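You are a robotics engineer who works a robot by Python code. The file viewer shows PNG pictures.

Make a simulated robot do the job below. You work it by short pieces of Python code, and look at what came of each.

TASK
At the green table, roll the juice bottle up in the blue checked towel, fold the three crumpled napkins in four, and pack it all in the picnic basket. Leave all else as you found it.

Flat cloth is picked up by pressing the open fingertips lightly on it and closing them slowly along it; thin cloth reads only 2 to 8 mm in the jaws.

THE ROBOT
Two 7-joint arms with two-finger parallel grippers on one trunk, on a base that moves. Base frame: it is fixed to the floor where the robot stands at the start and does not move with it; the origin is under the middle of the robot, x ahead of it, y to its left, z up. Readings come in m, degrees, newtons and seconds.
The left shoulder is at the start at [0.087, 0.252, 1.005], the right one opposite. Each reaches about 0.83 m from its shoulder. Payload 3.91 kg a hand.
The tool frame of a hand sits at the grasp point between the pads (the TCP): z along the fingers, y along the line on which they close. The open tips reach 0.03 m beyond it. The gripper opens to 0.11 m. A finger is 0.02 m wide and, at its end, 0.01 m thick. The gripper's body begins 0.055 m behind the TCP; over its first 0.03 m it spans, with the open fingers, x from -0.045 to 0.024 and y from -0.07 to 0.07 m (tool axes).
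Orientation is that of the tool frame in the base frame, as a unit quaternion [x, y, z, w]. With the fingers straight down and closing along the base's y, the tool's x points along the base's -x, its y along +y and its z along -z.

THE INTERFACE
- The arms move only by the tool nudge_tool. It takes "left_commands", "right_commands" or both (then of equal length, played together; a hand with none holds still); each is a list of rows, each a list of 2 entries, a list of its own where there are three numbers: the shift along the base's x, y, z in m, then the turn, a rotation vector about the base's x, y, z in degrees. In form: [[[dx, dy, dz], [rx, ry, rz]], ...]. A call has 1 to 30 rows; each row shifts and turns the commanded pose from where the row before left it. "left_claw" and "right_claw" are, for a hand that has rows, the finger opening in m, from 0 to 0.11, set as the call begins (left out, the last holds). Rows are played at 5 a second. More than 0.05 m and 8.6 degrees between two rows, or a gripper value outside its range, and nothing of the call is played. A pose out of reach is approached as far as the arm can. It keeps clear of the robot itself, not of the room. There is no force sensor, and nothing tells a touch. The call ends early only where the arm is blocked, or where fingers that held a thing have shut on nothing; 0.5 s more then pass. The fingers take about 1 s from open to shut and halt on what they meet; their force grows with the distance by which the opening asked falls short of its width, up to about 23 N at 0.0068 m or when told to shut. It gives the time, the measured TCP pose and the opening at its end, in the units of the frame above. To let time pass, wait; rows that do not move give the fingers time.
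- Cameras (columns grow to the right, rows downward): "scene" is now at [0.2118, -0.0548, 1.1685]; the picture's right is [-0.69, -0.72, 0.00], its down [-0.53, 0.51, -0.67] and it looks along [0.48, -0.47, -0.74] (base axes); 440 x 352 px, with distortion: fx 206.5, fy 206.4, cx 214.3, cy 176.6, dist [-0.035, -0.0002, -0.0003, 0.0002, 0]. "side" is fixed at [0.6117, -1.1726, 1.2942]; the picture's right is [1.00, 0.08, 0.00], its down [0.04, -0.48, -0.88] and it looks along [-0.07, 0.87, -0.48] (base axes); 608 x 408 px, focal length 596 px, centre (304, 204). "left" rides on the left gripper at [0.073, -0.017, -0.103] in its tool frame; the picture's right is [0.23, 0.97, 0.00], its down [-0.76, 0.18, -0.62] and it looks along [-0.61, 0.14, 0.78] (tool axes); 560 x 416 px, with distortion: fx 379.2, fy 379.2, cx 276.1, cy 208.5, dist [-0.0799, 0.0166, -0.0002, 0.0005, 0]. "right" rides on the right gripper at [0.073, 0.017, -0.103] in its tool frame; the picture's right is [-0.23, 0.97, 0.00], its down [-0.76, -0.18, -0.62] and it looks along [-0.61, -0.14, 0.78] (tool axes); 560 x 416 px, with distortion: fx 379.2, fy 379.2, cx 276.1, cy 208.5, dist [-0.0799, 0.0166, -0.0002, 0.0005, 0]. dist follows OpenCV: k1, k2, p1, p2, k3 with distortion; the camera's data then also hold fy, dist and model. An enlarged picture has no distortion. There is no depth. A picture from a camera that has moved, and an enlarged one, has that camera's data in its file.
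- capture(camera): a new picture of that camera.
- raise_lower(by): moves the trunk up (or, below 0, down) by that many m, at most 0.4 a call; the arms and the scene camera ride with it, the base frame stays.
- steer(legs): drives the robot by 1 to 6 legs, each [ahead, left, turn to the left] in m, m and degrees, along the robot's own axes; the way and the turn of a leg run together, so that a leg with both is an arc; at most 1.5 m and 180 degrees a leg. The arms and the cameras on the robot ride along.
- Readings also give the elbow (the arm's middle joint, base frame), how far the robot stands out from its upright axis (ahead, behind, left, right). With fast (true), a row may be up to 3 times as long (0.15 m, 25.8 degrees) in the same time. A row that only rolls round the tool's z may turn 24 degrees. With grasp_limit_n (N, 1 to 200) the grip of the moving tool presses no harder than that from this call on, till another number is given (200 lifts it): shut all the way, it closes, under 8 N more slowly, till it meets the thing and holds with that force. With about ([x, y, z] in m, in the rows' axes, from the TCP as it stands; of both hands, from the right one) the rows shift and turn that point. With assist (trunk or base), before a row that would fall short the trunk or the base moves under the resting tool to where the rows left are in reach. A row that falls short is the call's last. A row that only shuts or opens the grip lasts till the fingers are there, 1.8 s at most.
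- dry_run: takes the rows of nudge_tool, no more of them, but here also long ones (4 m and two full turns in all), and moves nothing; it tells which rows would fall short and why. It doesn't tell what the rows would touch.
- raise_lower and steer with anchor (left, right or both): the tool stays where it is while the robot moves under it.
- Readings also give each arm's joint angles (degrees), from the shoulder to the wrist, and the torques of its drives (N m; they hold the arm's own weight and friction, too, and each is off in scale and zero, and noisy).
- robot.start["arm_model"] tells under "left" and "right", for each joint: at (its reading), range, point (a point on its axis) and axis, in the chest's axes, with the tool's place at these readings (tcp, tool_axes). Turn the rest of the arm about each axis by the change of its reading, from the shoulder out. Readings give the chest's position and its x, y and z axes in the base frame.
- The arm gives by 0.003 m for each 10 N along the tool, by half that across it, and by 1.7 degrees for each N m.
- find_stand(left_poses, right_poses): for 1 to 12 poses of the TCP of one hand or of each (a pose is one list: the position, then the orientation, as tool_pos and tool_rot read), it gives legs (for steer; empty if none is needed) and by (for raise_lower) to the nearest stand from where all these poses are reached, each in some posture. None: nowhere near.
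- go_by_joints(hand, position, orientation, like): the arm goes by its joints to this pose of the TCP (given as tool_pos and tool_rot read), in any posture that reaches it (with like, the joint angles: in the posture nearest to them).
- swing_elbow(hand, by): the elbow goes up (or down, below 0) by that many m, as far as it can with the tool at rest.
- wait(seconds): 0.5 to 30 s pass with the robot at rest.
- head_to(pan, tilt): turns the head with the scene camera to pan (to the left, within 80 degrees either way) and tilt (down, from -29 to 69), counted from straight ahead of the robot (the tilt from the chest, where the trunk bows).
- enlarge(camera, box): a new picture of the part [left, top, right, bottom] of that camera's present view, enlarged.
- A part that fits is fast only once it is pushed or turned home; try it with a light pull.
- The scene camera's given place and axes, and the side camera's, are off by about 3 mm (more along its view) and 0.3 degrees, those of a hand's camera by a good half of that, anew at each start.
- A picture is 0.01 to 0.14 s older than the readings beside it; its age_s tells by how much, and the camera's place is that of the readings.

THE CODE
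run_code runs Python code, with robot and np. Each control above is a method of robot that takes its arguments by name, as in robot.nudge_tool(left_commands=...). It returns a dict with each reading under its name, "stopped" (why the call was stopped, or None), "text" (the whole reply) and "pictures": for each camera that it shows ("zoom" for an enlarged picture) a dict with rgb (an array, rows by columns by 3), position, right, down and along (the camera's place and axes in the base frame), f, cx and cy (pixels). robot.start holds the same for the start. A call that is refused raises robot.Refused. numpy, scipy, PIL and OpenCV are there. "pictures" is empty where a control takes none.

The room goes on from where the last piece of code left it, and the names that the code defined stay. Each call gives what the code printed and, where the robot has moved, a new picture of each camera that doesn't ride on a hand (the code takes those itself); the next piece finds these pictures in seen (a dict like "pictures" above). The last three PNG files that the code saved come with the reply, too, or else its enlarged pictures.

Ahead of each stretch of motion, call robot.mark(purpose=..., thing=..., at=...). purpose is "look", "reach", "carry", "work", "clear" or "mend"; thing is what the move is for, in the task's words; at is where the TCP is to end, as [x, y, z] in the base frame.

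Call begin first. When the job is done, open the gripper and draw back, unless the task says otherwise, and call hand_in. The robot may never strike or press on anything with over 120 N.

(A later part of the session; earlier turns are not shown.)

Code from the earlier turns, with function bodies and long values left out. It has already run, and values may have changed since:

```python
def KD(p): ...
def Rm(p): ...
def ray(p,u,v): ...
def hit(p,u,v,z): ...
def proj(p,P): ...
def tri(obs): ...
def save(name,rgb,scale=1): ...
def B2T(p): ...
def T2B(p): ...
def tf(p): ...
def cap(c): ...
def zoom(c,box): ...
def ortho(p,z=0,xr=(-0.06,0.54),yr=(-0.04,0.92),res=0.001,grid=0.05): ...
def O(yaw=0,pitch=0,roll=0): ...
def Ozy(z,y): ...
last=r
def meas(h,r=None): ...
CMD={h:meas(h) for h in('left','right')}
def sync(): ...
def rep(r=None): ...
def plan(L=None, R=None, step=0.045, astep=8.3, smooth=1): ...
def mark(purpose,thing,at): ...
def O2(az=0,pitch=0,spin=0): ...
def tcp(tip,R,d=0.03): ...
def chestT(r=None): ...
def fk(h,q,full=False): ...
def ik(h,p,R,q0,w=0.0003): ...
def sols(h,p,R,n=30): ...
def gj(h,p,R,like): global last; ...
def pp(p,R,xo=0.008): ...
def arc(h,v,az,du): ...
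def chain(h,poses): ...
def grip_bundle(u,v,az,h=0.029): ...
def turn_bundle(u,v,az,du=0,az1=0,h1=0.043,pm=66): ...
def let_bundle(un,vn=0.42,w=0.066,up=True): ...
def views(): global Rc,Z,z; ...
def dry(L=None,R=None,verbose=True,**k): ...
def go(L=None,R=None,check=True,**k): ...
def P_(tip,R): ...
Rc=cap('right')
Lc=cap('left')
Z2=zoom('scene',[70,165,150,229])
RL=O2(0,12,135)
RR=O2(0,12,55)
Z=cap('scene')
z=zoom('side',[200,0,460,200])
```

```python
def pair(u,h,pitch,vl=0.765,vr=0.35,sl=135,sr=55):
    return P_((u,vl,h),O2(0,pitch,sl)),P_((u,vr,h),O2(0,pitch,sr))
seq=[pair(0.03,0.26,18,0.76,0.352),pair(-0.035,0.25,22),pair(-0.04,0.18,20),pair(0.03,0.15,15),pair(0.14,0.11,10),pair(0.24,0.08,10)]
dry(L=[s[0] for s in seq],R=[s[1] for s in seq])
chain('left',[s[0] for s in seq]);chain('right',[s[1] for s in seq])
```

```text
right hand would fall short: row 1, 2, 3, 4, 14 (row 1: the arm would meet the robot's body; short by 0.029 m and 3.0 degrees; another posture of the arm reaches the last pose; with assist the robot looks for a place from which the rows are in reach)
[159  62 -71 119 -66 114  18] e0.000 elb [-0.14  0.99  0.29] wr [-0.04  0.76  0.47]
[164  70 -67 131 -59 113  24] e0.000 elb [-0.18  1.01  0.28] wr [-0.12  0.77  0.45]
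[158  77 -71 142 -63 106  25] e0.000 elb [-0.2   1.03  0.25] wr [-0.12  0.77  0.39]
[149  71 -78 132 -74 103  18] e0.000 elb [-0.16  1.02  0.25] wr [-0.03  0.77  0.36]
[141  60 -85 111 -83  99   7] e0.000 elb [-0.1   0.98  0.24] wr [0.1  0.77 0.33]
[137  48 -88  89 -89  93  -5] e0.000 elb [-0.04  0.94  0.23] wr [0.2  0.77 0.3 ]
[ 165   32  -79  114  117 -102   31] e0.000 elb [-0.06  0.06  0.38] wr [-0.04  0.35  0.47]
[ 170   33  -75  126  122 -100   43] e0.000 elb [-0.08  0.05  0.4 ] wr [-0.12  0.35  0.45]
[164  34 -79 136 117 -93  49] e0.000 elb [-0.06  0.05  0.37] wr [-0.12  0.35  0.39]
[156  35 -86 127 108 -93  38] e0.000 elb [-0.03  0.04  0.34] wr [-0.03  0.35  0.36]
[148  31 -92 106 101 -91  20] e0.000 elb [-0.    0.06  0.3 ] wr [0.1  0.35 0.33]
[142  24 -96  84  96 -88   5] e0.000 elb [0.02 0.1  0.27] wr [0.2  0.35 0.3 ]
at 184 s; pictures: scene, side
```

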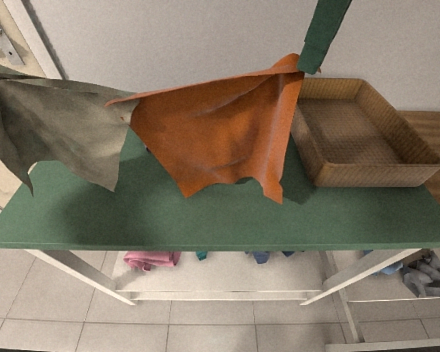

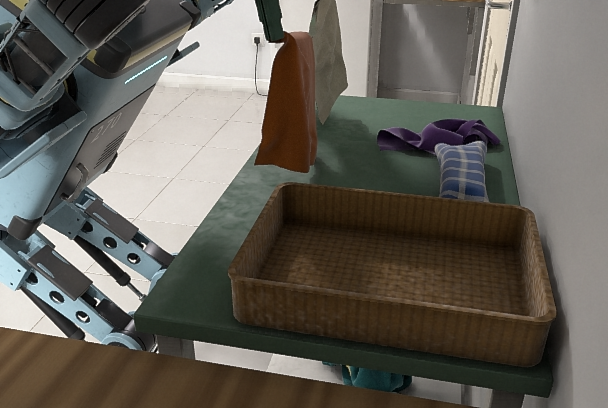

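```python
def pair(u,h,pitch,vl=0.765,vr=0.35,sl=135,sr=55,rl=0,rr=0):
    return P_((u,vl,h),O(sl,pitch,-rl)),P_((u,vr,h),O(sr,pitch,rr))
for rr in(20,30,40):
    seq=[pair(0.06,0.26,15,0.755,0.352,rr=rr*0.6,rl=3),pair(0.02,0.255,18,rr=rr,rl=5),pair(-0.035,0.25,18,rr=rr,rl=5),pair(-0.04,0.185,15,rr=rr,rl=5),pair(0.03,0.15,12,rr=rr*0.8),pair(0.14,0.11,10,rr=rr*0.5),pair(0.24,0.085,10,rr=10)]
    print(rr);dry(L=[s[0] for s in seq],R=[s[1] for s in seq])
```

```text
20
right hand would fall short: row 1, 2, 3, 4, 5, 6, 16 (row 1: the arm would meet the robot's body; short by 0.013 m and 5.0 degrees; another posture of the arm reaches the last pose; with assist the robot looks for a place from which the rows are in reach)
30
right hand would fall short: row 1, 2, 3, 4, 5, 6, 7, 17 (row 1: the arm would meet the robot's body; short by 0.007 m and 4.0 degrees; another posture of the arm reaches the last pose; with assist the robot looks for a place from which the rows are in reach)
40
right hand would fall short: row 1, 2, 3, 4, 5, 6, 7, 16, 17 (row 1: the arm would meet the robot's body; short by 0.007 m and 4.0 degrees; another posture of the arm reaches the last pose; with assist the robot looks for a place from which the rows are in reach)
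at 184 s; pictures: scene, side
```

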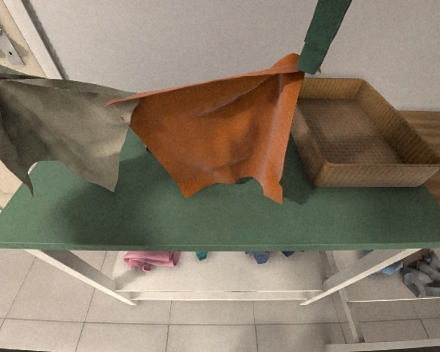

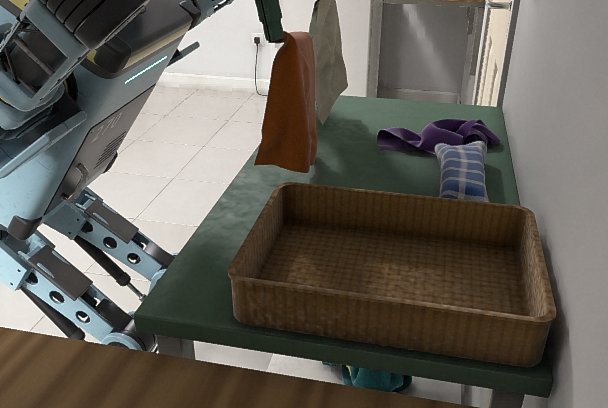

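```python
def drq(L=None,R=None):
    rows,P=plan(L,R,step=0.06,astep=12)
    r=robot.dry_run(**{h+'_commands':rows[h] for h in rows}); return r['text'][:150]
for sr in(0,55,120):
  for pi,rr in((15,0),(35,0),(50,0),(35,20),(0,0)):
    seq=[P_((0.09,0.35,0.26),O(sr,pi,rr)),P_((0.02,0.35,0.255),O(sr,pi,rr)),P_((-0.035,0.35,0.25),O(sr,pi,rr)),P_((-0.04,0.35,0.185),O(sr,pi,rr)),P_((0.03,0.35,0.15),O(sr,pi,rr))]
    print(sr,pi,rr,drq(R=seq))
```

```text
0 15 0 right hand would fall short: row 5, 6, 7, 8, 9, 10, 11, 12 (row 5: the arm would meet the robot's body; short by 0.001 m and 8.0 degrees; another post
0 35 0 right hand would fall short: row 1, 2, 3, 4, 5, 6, 7, 8, 9, 10, 11, 12 (row 1: the arm would meet the robot's body; short by 0.002 m and 9.0 degrees; 
0 50 0 right hand would fall short: row 1, 2, 3, 4, 5, 6, 7, 8, 9, 10, 11, 12, 13 (row 1: the arm would meet the robot's body; short by 0.003 m and 8.0 degre
0 35 20 right hand would fall short: row 2, 3, 4, 5, 6, 7, 8, 9, 10, 11, 12, 13 (row 2: the arm would meet the robot's body; short by 0.004 m and 12.0 degrees
0 0 0 right hand would fall short: row 7, 8, 9, 10, 11 (row 7: the arm would meet the robot's body; short by 0.02 m and 0.0 degrees; another posture of the 
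55 15 0 right hand would fall short: row 1, 2, 3, 4, 5, 6, 7, 8 (row 1: the arm would meet the robot's body; short by 0.006 m and 2.0 degrees; another posture
55 35 0 right hand would fall short: row 1, 2, 3, 4, 5, 6, 7, 8, 9 (row 1: the arm would meet the robot's body; short by 0.007 m and 11.0 degrees; another pos
55 50 0 right hand would fall short: row 1, 2, 3, 4, 5, 6, 7, 8, 9, 10, 11 (row 1: the arm would meet the robot's body; short by 0.005 m and 9.0 degrees; the 
55 35 20 right hand would fall short: row 1, 2, 3, 4, 5, 6, 7, 8, 9, 10 (row 1: the arm would meet the robot's body; short by 0.006 m and 8.0 degrees; the last
55 0 0 right hand would fall short: row 3, 4, 5, 6, 7 (row 3: the arm would meet the robot's body; short by 0.019 m and 0.0 degrees; another posture of the a
120 15 0 right hand would fall short: row 6, 7, 8, 9, 10, 11, 12, 13 (row 6: the arm would meet the robot's body; short by 0.002 m and 10.0 degrees; another po
120 35 0 right hand would fall short: row 1, 2, 3, 4, 5, 6, 7, 8, 9, 10, 11, 12, 13 (row 1: the arm would meet the robot's body; short by 0.001 m and 3.0 degre
120 50 0 right hand would fall short: row 1, 2, 3, 4, 5, 6, 7, 8, 9, 10, 11, 12, 13, 14 (row 1: the arm would meet the robot's body; short by 0.002 m and 5.0 d
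120 35 20 right hand would fall short: row 1, 2, 3, 4, 5, 6, 7, 8, 9, 10, 11, 12, 13 (row 1: the arm would meet the robot's body; short by 0.003 m and 8.0 degre
120 0 0 right hand would fall short: row 8, 9, 10, 11, 12 (row 8: the arm would meet the robot's body; short by 0.018 m and 0.0 degrees; another posture of th
at 184 s; pictures: scene, side
```

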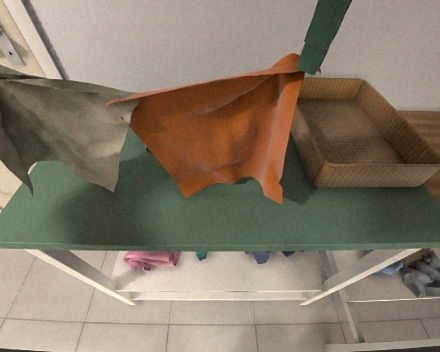

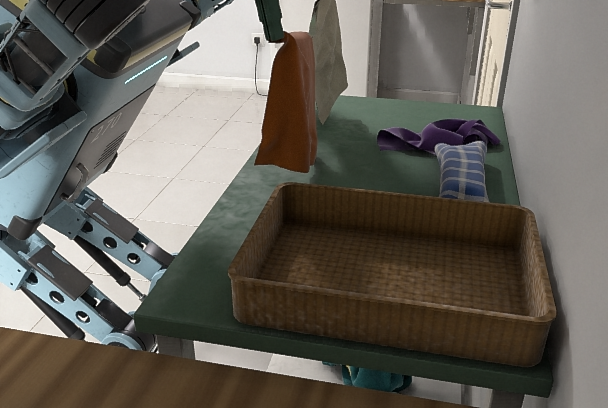

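```python
mark('work','orange napkin',CMD['right'][0])
last=robot.steer(legs=[[0.0,0.11,0.0]],anchor='both');print(last['stopped'],last['robot x, y, heading'],B2T(last['chest position']));rep();sync()
seq=[pair(0.06,0.26,15,0.775,0.372,rr=5,rl=5),pair(-0.035,0.25,20,0.785,0.373,rr=8,rl=8),pair(-0.04,0.185,15,0.785,0.373,rr=8,rl=8),pair(0.03,0.15,12,0.785,0.373,rr=5,rl=5),pair(0.14,0.11,10,0.785,0.373),pair(0.225,0.09,10,0.785,0.373)]
dry(L=[s[0] for s in seq],R=[s[1] for s in seq])
```

```text
None [0.0691, 0.0058, -7.7] [-0.2982  0.5689  0.1968]
t 187.2 stopped: None
left p [0.0839 0.743  0.2895] err [ 0.1 -2.   0.2] aerr 0.3 w 0.0023 z [ 0.21 -0.   -0.98] y [-0.69 -0.7  -0.15]
   q [156.6, 38.2, -76.3, 103.6, -68.1, 110.2, 26.0] tq [13.77, -1.4, 5.87, -1.94, -0.47, -0.17, 0.04] elb [-0.05  1.    0.34]
right p [0.0846 0.3584 0.2885] err [ 0.9 -1.6 -0.8] aerr 0.3 w 0.0018 z [ 0.21 -0.   -0.98] y [-0.8   0.57 -0.17]
   q [161.1, 44.0, -82.3, 104.8, 113.5, -108.2, 10.5] tq [13.04, -2.31, 6.5, -4.39, -0.12, 0.02, 0.07] elb [-0.07  0.11  0.34]
every row is in reach
at 187 s; pictures: scene, side
```

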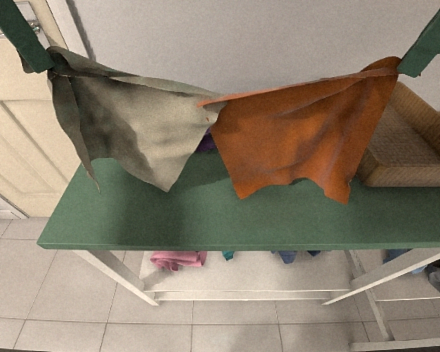

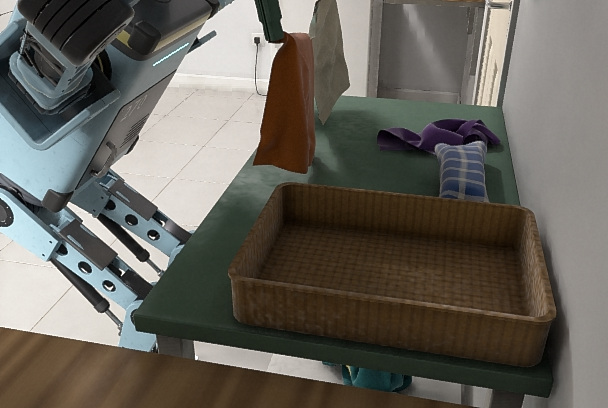

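```python
mark('work','orange napkin',seq[2][1][0])
go(L=[s[0] for s in seq[:3]],R=[s[1] for s in seq[:3]],step=0.022)
Z=cap('scene');save('z2.png',Z['rgb'],2.4)
z=zoom('side',[130,20,400,260]);save('z.png',z['rgb'],1.5)
```

```text
11 rows
t 190.4 stopped: None
left p [-0.0486  0.7893  0.2135] err [-0.9  0.3 -0.2] aerr 0.4 w 0.0023 z [ 0.26 -0.14 -0.96] y [-0.68 -0.73 -0.08]
   q [151.0, 61.2, -64.2, 139.5, -58.3, 99.7, 41.9] tq [9.6, -1.09, 4.38, -2.57, -0.49, 0.42, 0.16] elb [-0.12  1.1   0.28]
right p [-0.0486  0.3703  0.2135] err [-0.8  1.4 -0.2] aerr 0.4 w 0.0018 z [ 0.26  0.14 -0.95] y [-0.79  0.6  -0.13]
   q [150.3, 56.3, -63.5, 139.3, 120.8, -99.3, 36.0] tq [8.69, -1.64, 4.77, -5.46, -0.14, -0.73, 0.02] elb [-0.1   0.06  0.28]
at 191 s; pictures: scene, side, z2.png, z.png
```

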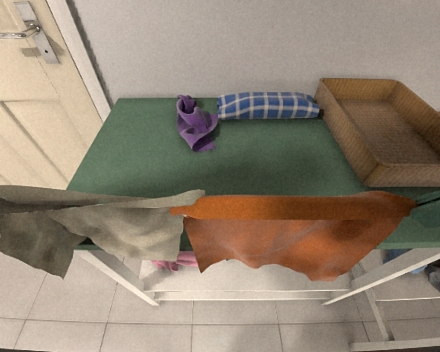

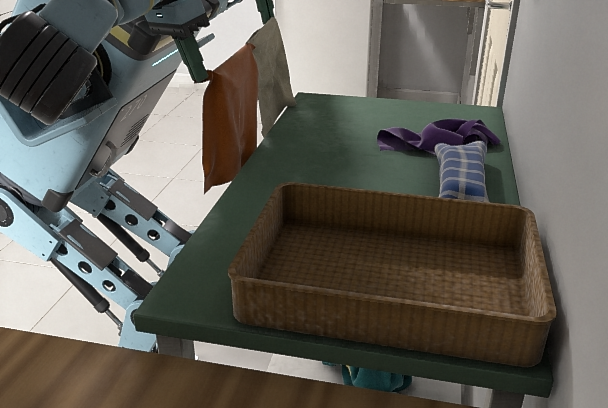

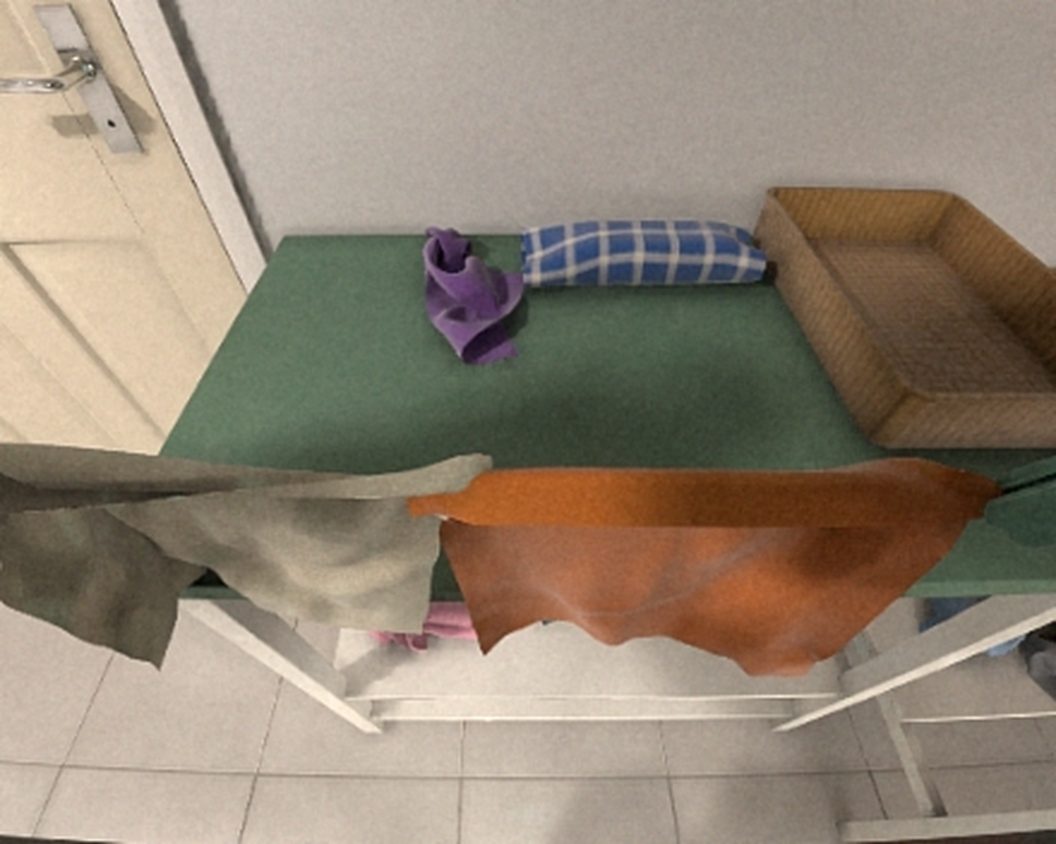

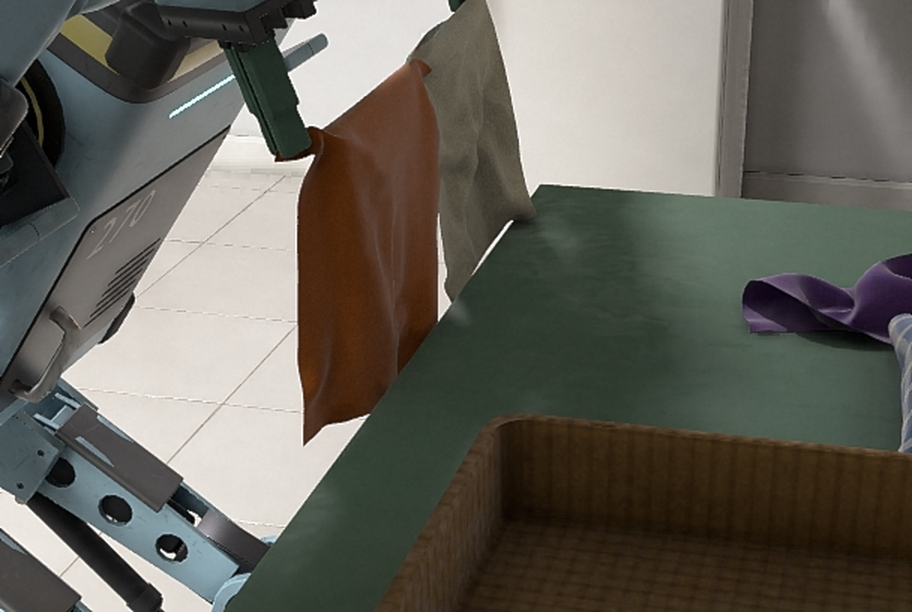

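```python
s=[pair(-0.068,0.185,3,0.785,0.375,sl=108,sr=68,rr=6,rl=6),pair(-0.065,0.16,0,0.785,0.375,sl=105,sr=70,rr=6,rl=6)]
go(L=[x[0] for x in s],R=[x[1] for x in s],step=0.02)
Z=cap('scene');save('z2.png',Z['rgb'],2.4)
z=zoom('side',[130,20,400,260]);save('z.png',z['rgb'],1.5)
```

```text
6 rows
t 194.6 stopped: None
left p [-0.0649  0.7888  0.1893] err [ 0.1  0.6 -0.5] aerr 0.3 w 0.0023 z [ 0.   -0.11 -0.99] y [-0.97 -0.26  0.03]
   q [143.7, 58.7, -63.4, 137.0, -50.6, 103.2, 12.7] tq [10.12, -1.01, 5.22, -2.13, -0.34, 0.11, 0.13] elb [-0.1   1.09  0.26]
right p [-0.0653  0.3727  0.1898] err [-0.3  0.8 -0. ] aerr 0.3 w 0.0018 z [ 0.01  0.1  -0.99] y [-0.94  0.34  0.03]
   q [145.2, 54.0, -65.0, 136.8, 128.9, -101.2, 21.8] tq [9.45, -1.95, 5.14, -4.42, 0.0, -0.32, 0.08] elb [-0.08  0.06  0.27]
at 196 s; pictures: scene, side, z2.png, z.png
```

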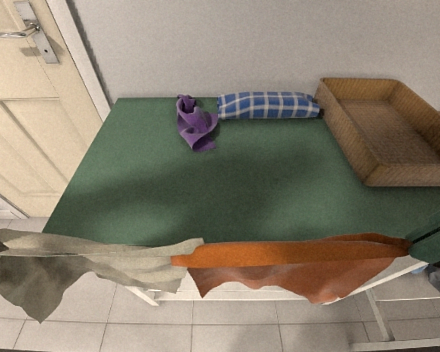

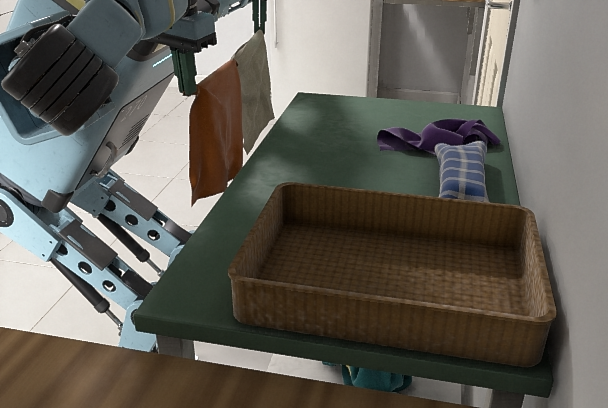

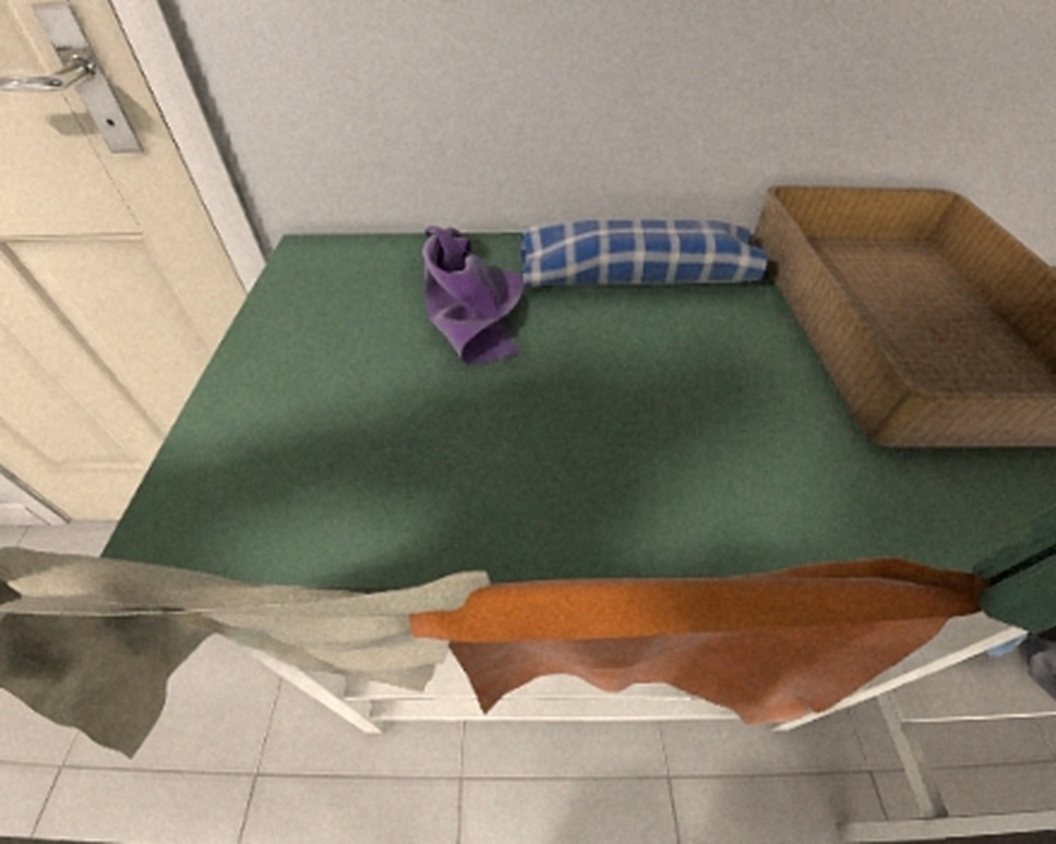

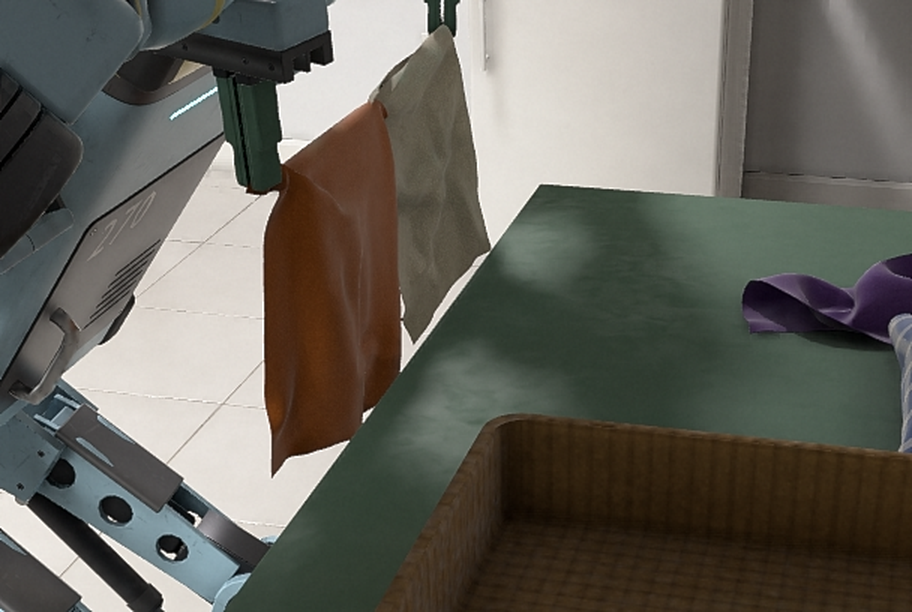

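```python
s=[pair(-0.055,0.12,0,0.785,0.375,sl=105,sr=70,rr=4,rl=4),pair(0.0,0.085,2,0.785,0.375,sl=105,sr=70),pair(0.12,0.07,5,0.785,0.375,sl=105,sr=70),pair(0.232,0.075,8,0.785,0.375,sl=105,sr=70)]
mark('work','orange napkin',s[-1][1][0])
go(L=[x[0] for x in s],R=[x[1] for x in s],step=0.022)
Z=zoom('scene',[70,90,370,270]);save('z2.png',Z['rgb'],2.4)
z=zoom('side',[220,60,440,207]);save('z.png',z['rgb'],1.5)
save('o.png',ortho(Z,z=0.002,xr=(-0.04,0.32),yr=(0.28,0.9),res=0.0006))
```

```text
17 rows
t 200.0 stopped: None
left p [0.2284 0.7854 0.1043] err [ 0.6  0.4 -0.4] aerr 0.2 w 0.0023 z [ 0.14  0.   -0.99] y [-0.96 -0.26 -0.13]
   q [131.1, 37.9, -79.6, 89.4, -91.9, 99.0, -24.1] tq [17.7, 2.5, 7.64, 0.43, -0.81, 0.08, 0.06] elb [-0.    1.    0.22]
right p [0.2285 0.376  0.1046] err [ 0.7  1.  -0.1] aerr 0.1 w 0.0018 z [ 0.14  0.   -0.99] y [-0.93  0.34 -0.13]
   q [131.6, 35.3, -80.4, 89.0, 88.4, -98.3, -16.4] tq [18.05, 1.62, 7.68, -1.7, -0.53, -0.39, -0.02] elb [0.   0.15 0.22]
at 200 s; pictures: scene, side, z2.png, z.png, o.png
```

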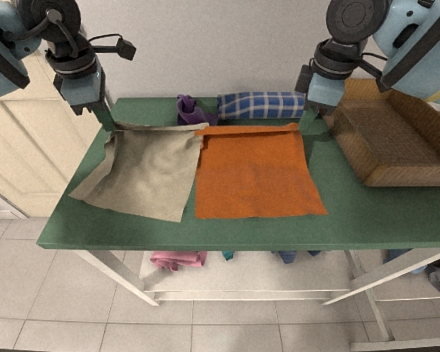

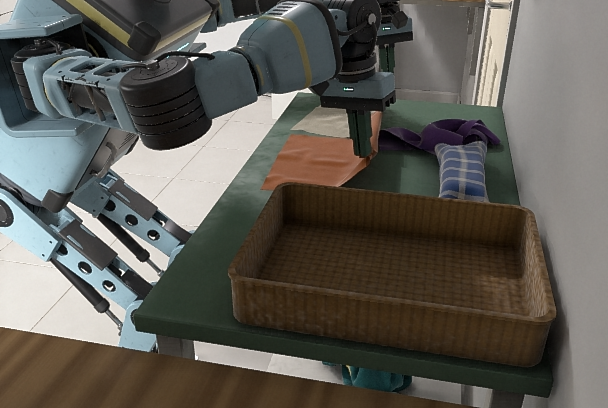

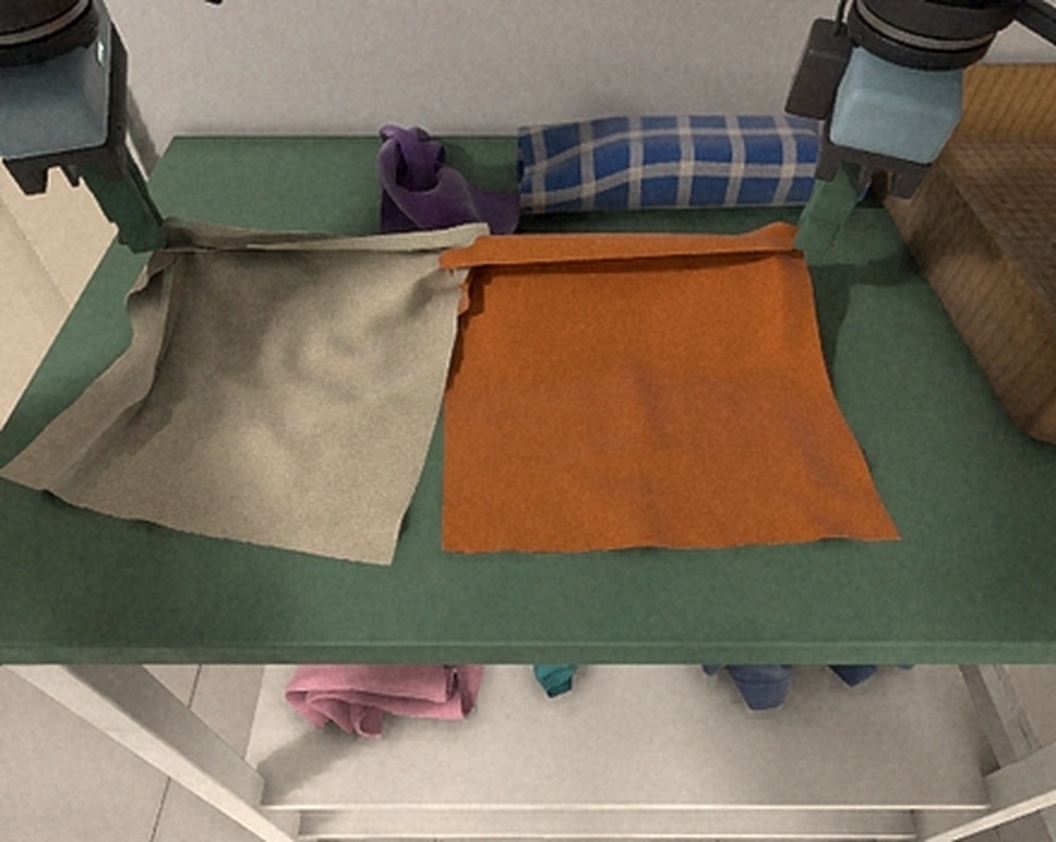

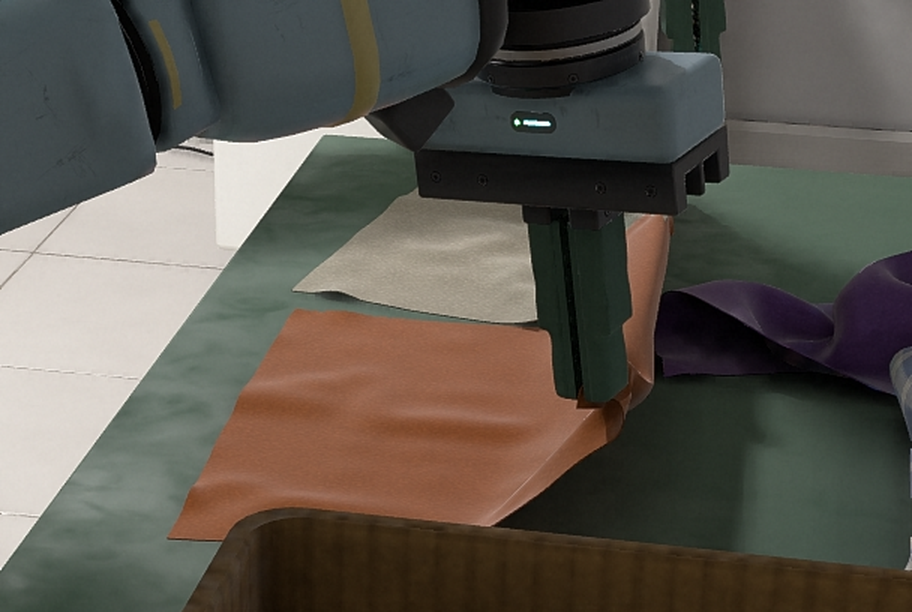

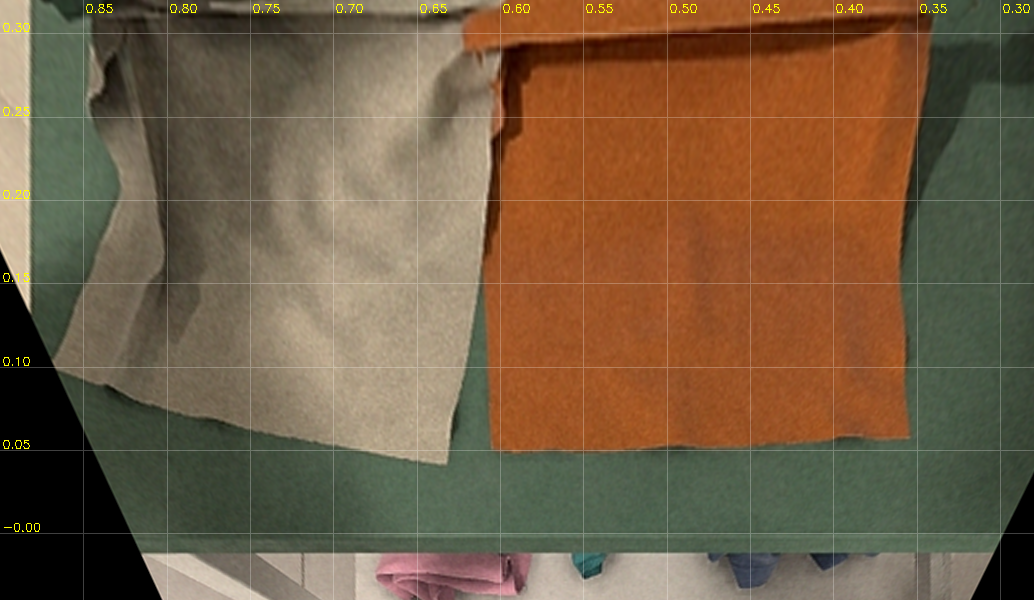

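```python
RL=O2(0,0,130);RR=O2(0,0,62)
mark('mend','beige napkin',tcp((0.075,0.775,0.005),RL))
go(L=[P_((0.18,0.783,0.095),O2(0,5,110)),P_((0.11,0.78,0.07),O2(0,2,122)),P_((0.07,0.777,0.03),RL),P_((0.068,0.777,0.007),RL)],
   R=[P_((0.18,0.375,0.095),O2(0,5,68)),P_((0.11,0.375,0.08),O2(0,2,65)),P_((0.07,0.375,0.055),RR),P_((0.068,0.378,0.05),RR)],step=0.022,quiet=True)
go(L=[None,P_((0.068,0.779,0.02),RL),P_((0.06,0.795,0.07),O2(0,0,135))],lc=0.045,step=0.025)
Z=zoom('scene',[40,110,340,290]);save('z2.png',Z['rgb'],2.4)
Lc=cap('left');save('l.png',Lc['rgb'],1.5)
save('o.png',ortho(Z,z=0.002,xr=(-0.04,0.32),yr=(0.28,0.9),res=0.0006))
```

```text
5 rows
t 205.6 stopped: None
left p [0.0605 0.7955 0.1008] err [0.5 0.5 0.8] aerr 0.4 w 0.0451 z [ 0. -0. -1.] y [-0.71 -0.7  -0.  ]
   q [130.7, 53.0, -75.7, 123.0, -77.2, 103.3, 26.6] tq [14.44, -0.03, 7.38, -0.9, -0.25, -0.09, 0.2] elb [-0.06  1.07  0.21]
right p [0.0683 0.3782 0.0809] err [0.3 0.2 0.9] aerr 0.1 w 0.0018 z [ 0. -0. -1.] y [-0.88  0.47 -0.  ]
   q [130.6, 47.2, -79.7, 121.6, 100.4, -100.1, 13.6] tq [14.37, -0.51, 7.56, -1.81, 0.06, -0.11, 0.07] elb [-0.03  0.09  0.21]
at 206 s; pictures: scene, side, z2.png, l.png, o.png
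```

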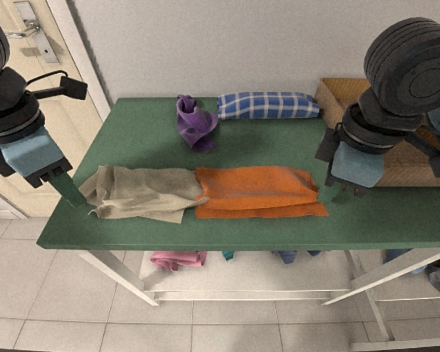

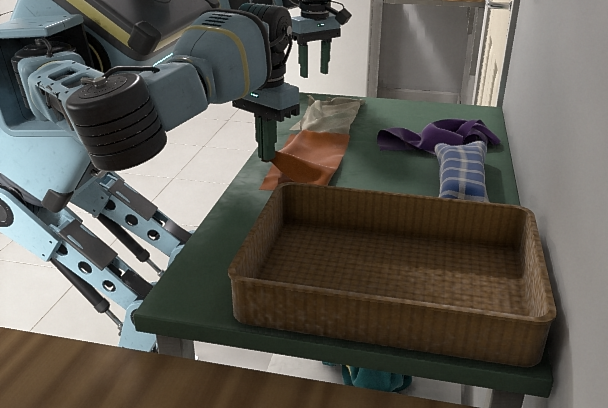

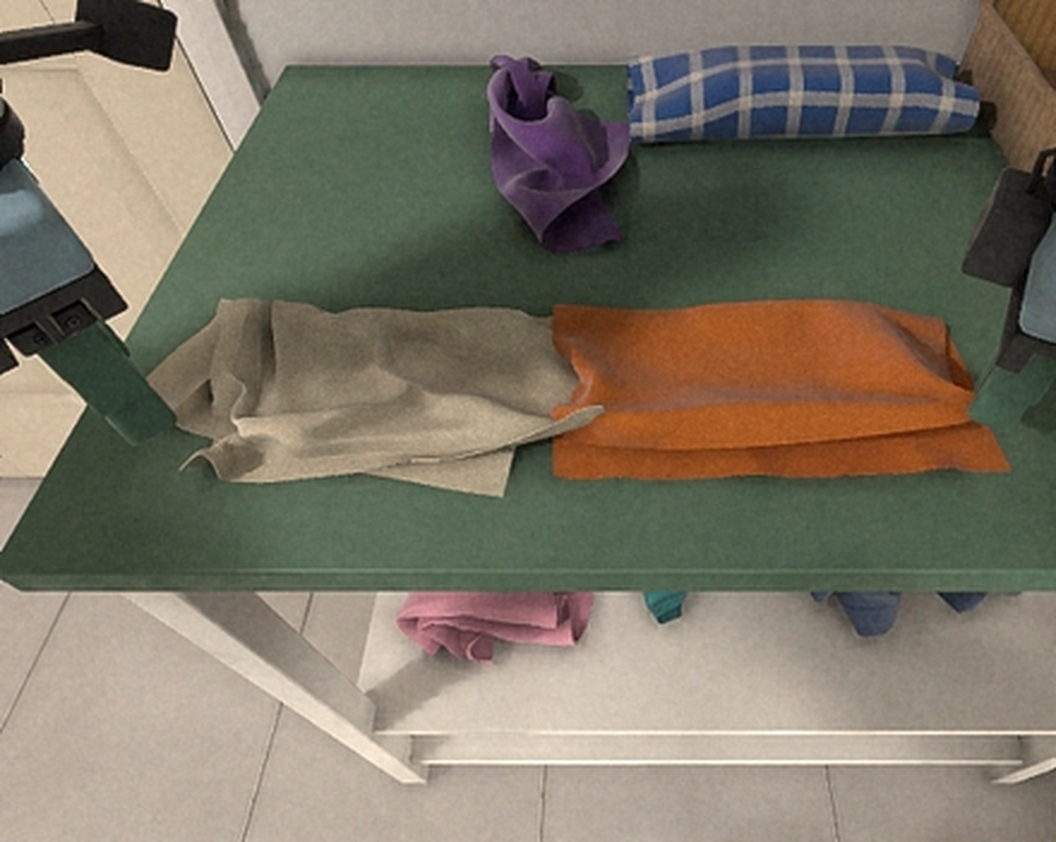

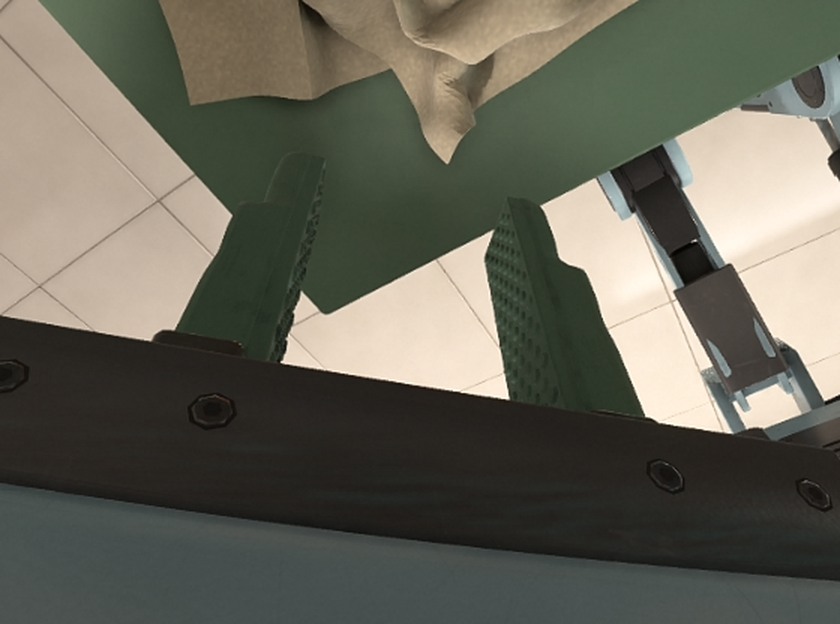

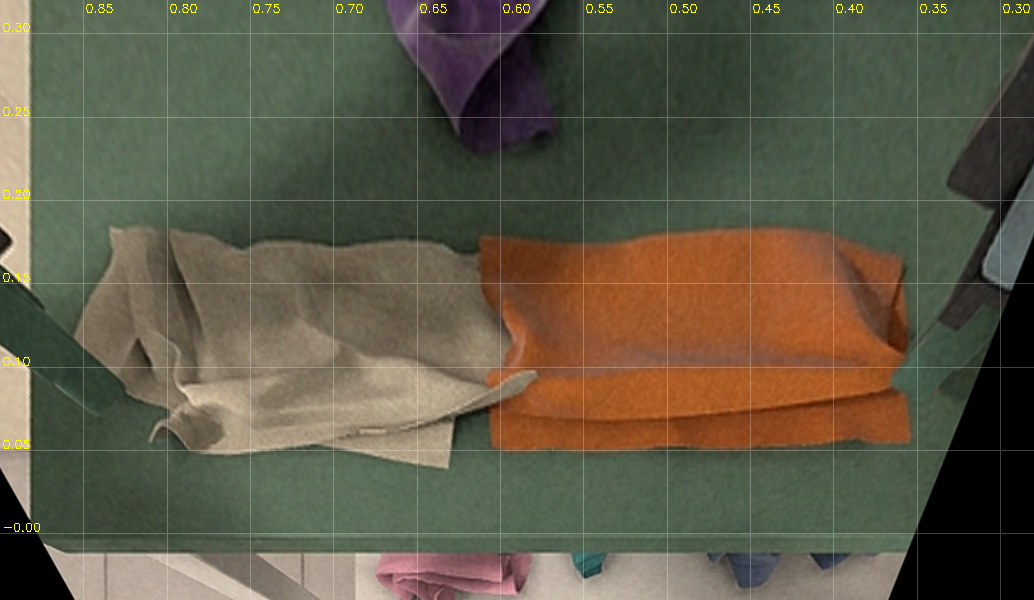

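```python
Z2=zoom('scene',[75,185,125,225]);save('z3.png',Z2['rgb'],2)
Lz=zoom('left',[230,0,370,120]);save('l.png',Lz['rgb'],1.5)
z=zoom('side',[280,85,340,125]);save('z.png',z['rgb'],1.5)
print(tri([(Lc,448/1.5,164/1.5),(Z,182/2.4,470/2.4)]))
```

```text
(array([0.0458, 0.7926, 0.0194]), array([0.0033, 0.0033]))
at 206 s; pictures: z3.png, l.png, z.png
```

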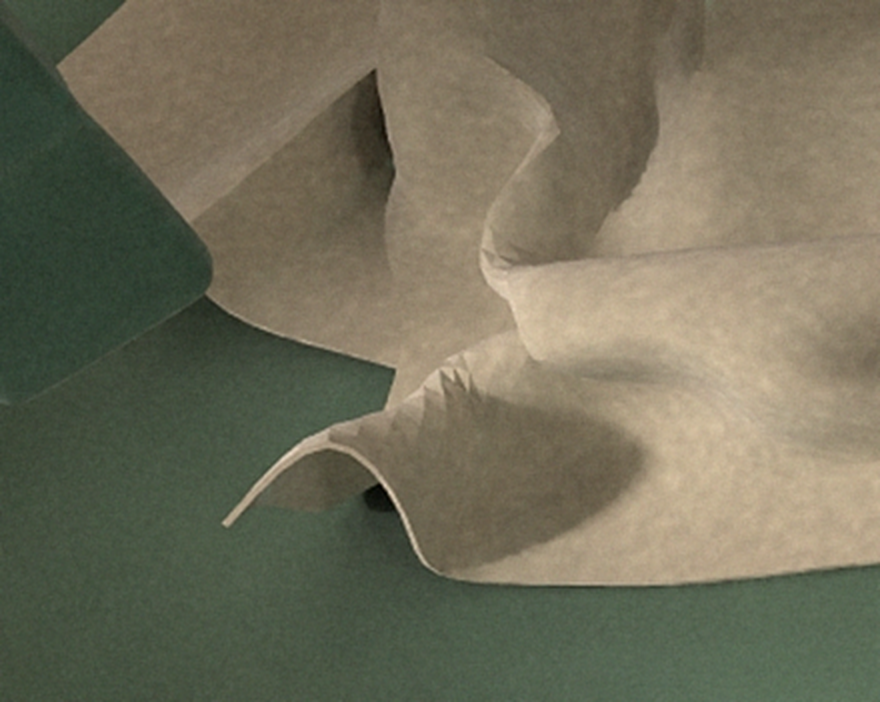

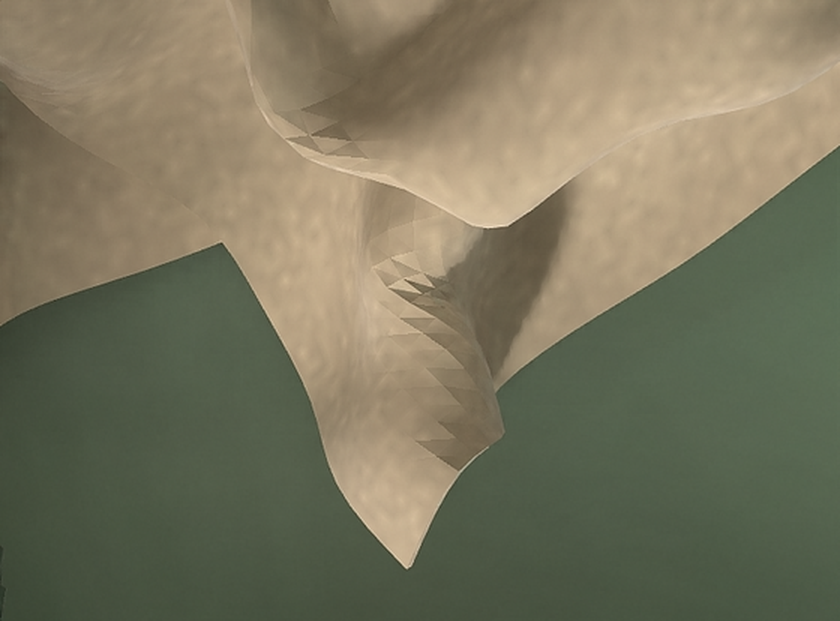

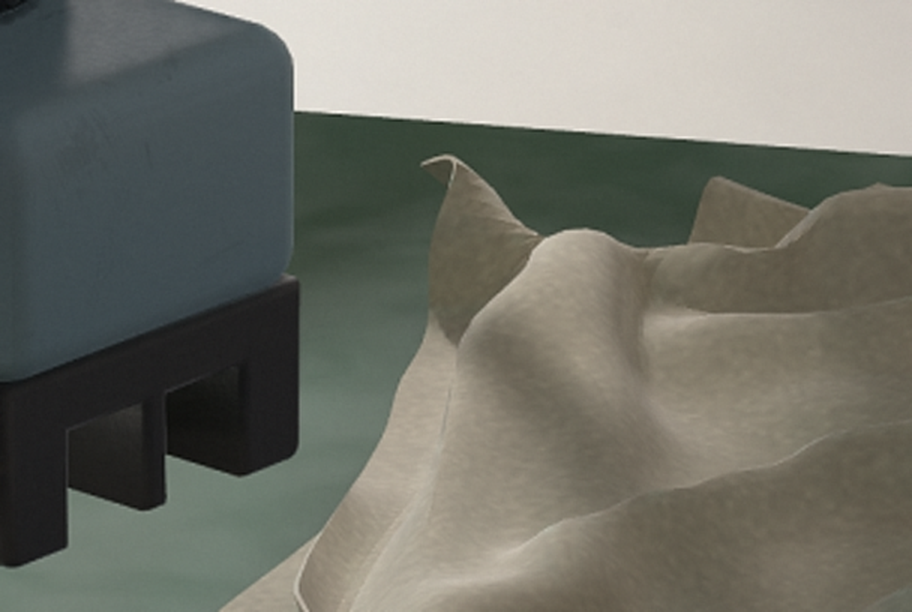

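```python
print(tri([(Lz,409/1.5,568/1.5),(Z2,225/2,525/2),(z,422/1.5,164/1.5)]),tri([(Lz,409/1.5,568/1.5),(z,422/1.5,164/1.5)]))
print(tri([(Lz,485/1.5,448/1.5),(Z2,328/2,440/2),(z,450/1.5,158/1.5)]))
print(tri([(Lz,400/1.5,285/1.5),(Z2,455/2,375/2),(z,528/1.5,232/1.5)]))
print(hit(Lz,497/1.5,392/1.5,0.002),hit(Z2,440/2,577/2,0.002),hit(Lz,222/1.5,243/1.5,0.002),hit(Z2,395/2,368/2,0.002))
```

```text
(array([0.0472, 0.7926, 0.0246]), array([0.0043, 0.0051, 0.0038])) (array([0.0513, 0.7881, 0.0291]), array([0.0004, 0.0004]))
(array([0.0547, 0.7806, 0.03  ]), array([0.0059, 0.0063, 0.0035]))
(array([0.0686, 0.7793, 0.0193]), array([0.005 , 0.005 , 0.0032]))
[0.0531 0.7748 0.002 ] [0.0482 0.7837 0.002 ] [0.0816 0.7915 0.002 ] [0.0748 0.7984 0.002 ]
at 206 s; pictures: none, as the robot has not moved
```

```python
RL=O(175,0,-25)
mark('mend','beige napkin',tcp((0.058,0.777,0.016),RL))
go(L=[P_((0.058,0.794,0.055),O(170,0,-22)),P_((0.058,0.778,0.016),RL)],lc=0.036,step=[0.02,0.015],quiet=True)
Lz=zoom('left',[170,40,400,230]);save('l0.png',Lz['rgb'],1.3)
go(L=[None],lc=0.0,grasp_limit_n=20)
Lz=zoom('left',[170,40,400,230]);save('l.png',Lz['rgb'],1.3)
Z2=zoom('scene',[60,170,140,234]);save('z3.png',Z2['rgb'],2)
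```

```text
1 rows
t 209.0 stopped: None
left p [0.0587 0.7914 0.0438] err [0.7 0.7 0.6] aerr 0.2 w 0.0016 z [ 0.   -0.42 -0.91] y [-0.09 -0.9   0.42]
   q [118.1, 66.8, -75.6, 125.8, -74.9, 76.6, 53.0] tq [11.99, 2.06, 7.71, 1.14, -0.03, -0.5, 0.1] elb [-0.13  1.12  0.17]
right p [0.0684 0.3781 0.0807] err [0.4 0.1 0.7] aerr 0.1 w 0.0018 z [ 0. -0. -1.] y [-0.88  0.47 -0.  ]
   q [130.5, 47.2, -79.8, 121.6, 100.2, -99.9, 13.5] tq [13.94, -0.12, 7.89, -1.8, 0.07, -0.1, 0.07] elb [-0.04  0.09  0.21]
at 209 s; pictures: scene, side, l0.png, l.png, z3.png
```

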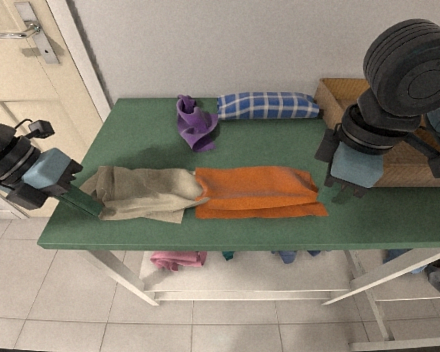

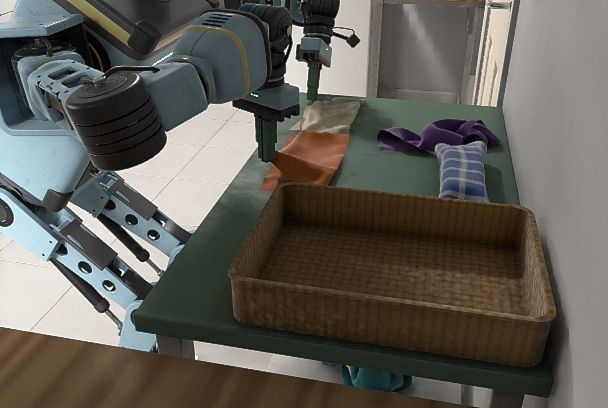

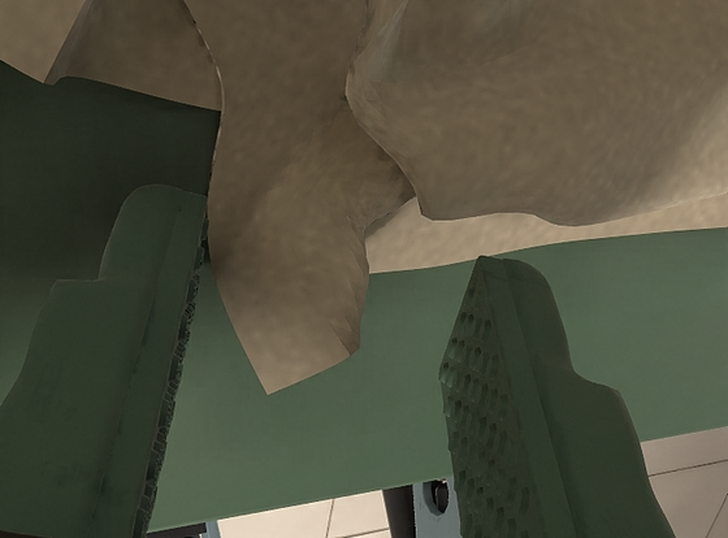

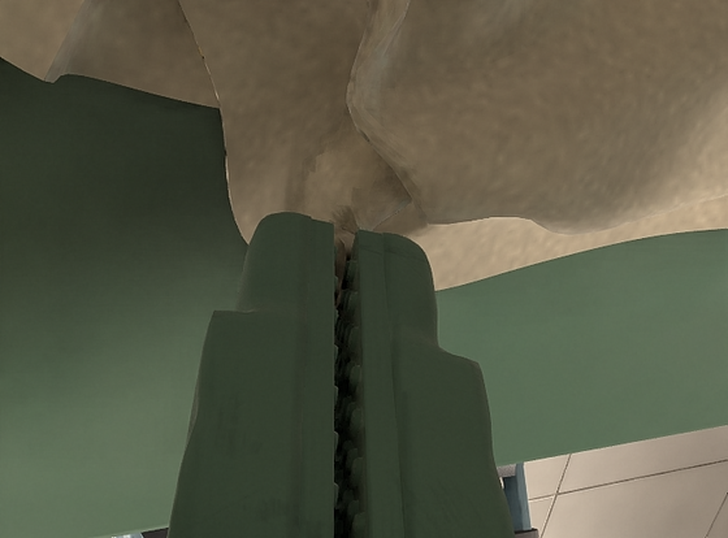

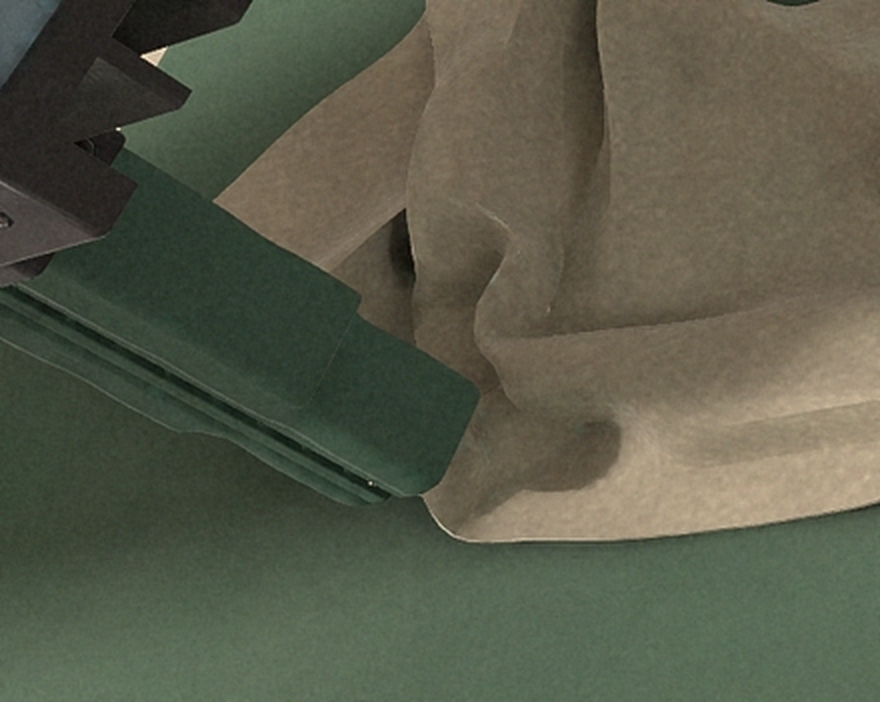

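```python
def pair(u,h,pitch=0,vl=0.785,vr=0.365,sl=170,sr=65,rl=25,rr=4):
    return P_((u,vl,h),O(sl,pitch,-rl)),P_((u,vr,h),O(sr,pitch,rr))
s=[pair(0.075,0.09,0,0.78,0.372),pair(0.09,0.20,8),pair(0.06,0.265,12),pair(-0.06,0.26,5,rl=15),pair(-0.068,0.17,0,rl=15)]
mark('work','beige napkin',s[-1][0][0])
go(L=[x[0] for x in s],R=[x[1] for x in s],step=[0.03,0.035,0.03,0.025,0.025])
Z=cap('scene');save('z2.png',Z['rgb'],2.4)
z=zoom('side',[130,20,400,260]);save('z.png',z['rgb'],1.5)
```

```text
19 rows
t 213.8 stopped: None
left p [-0.0673  0.7935  0.1998] err [0.7 0.7 0.8] aerr 0.3 w 0.0016 z [ 0.   -0.26 -0.97] y [-0.17 -0.95  0.26]
   q [144.8, 65.8, -63.7, 136.8, -48.0, 96.9, 71.5] tq [9.4, -2.44, 4.5, -3.3, -0.19, -0.33, -0.01] elb [-0.14  1.11  0.25]
right p [-0.0683  0.3636  0.2004] err [-0.3  0.7  0.5] aerr 0.1 w 0.0018 z [-0.    0.07 -1.  ] y [-0.91  0.42  0.03]
   q [149.3, 54.7, -67.7, 135.7, 131.1, -102.7, 25.3] tq [10.28, -2.89, 5.27, -5.15, 0.09, -0.06, 0.08] elb [-0.09  0.06  0.28]
at 215 s; pictures: scene, side, z2.png, z.png
```

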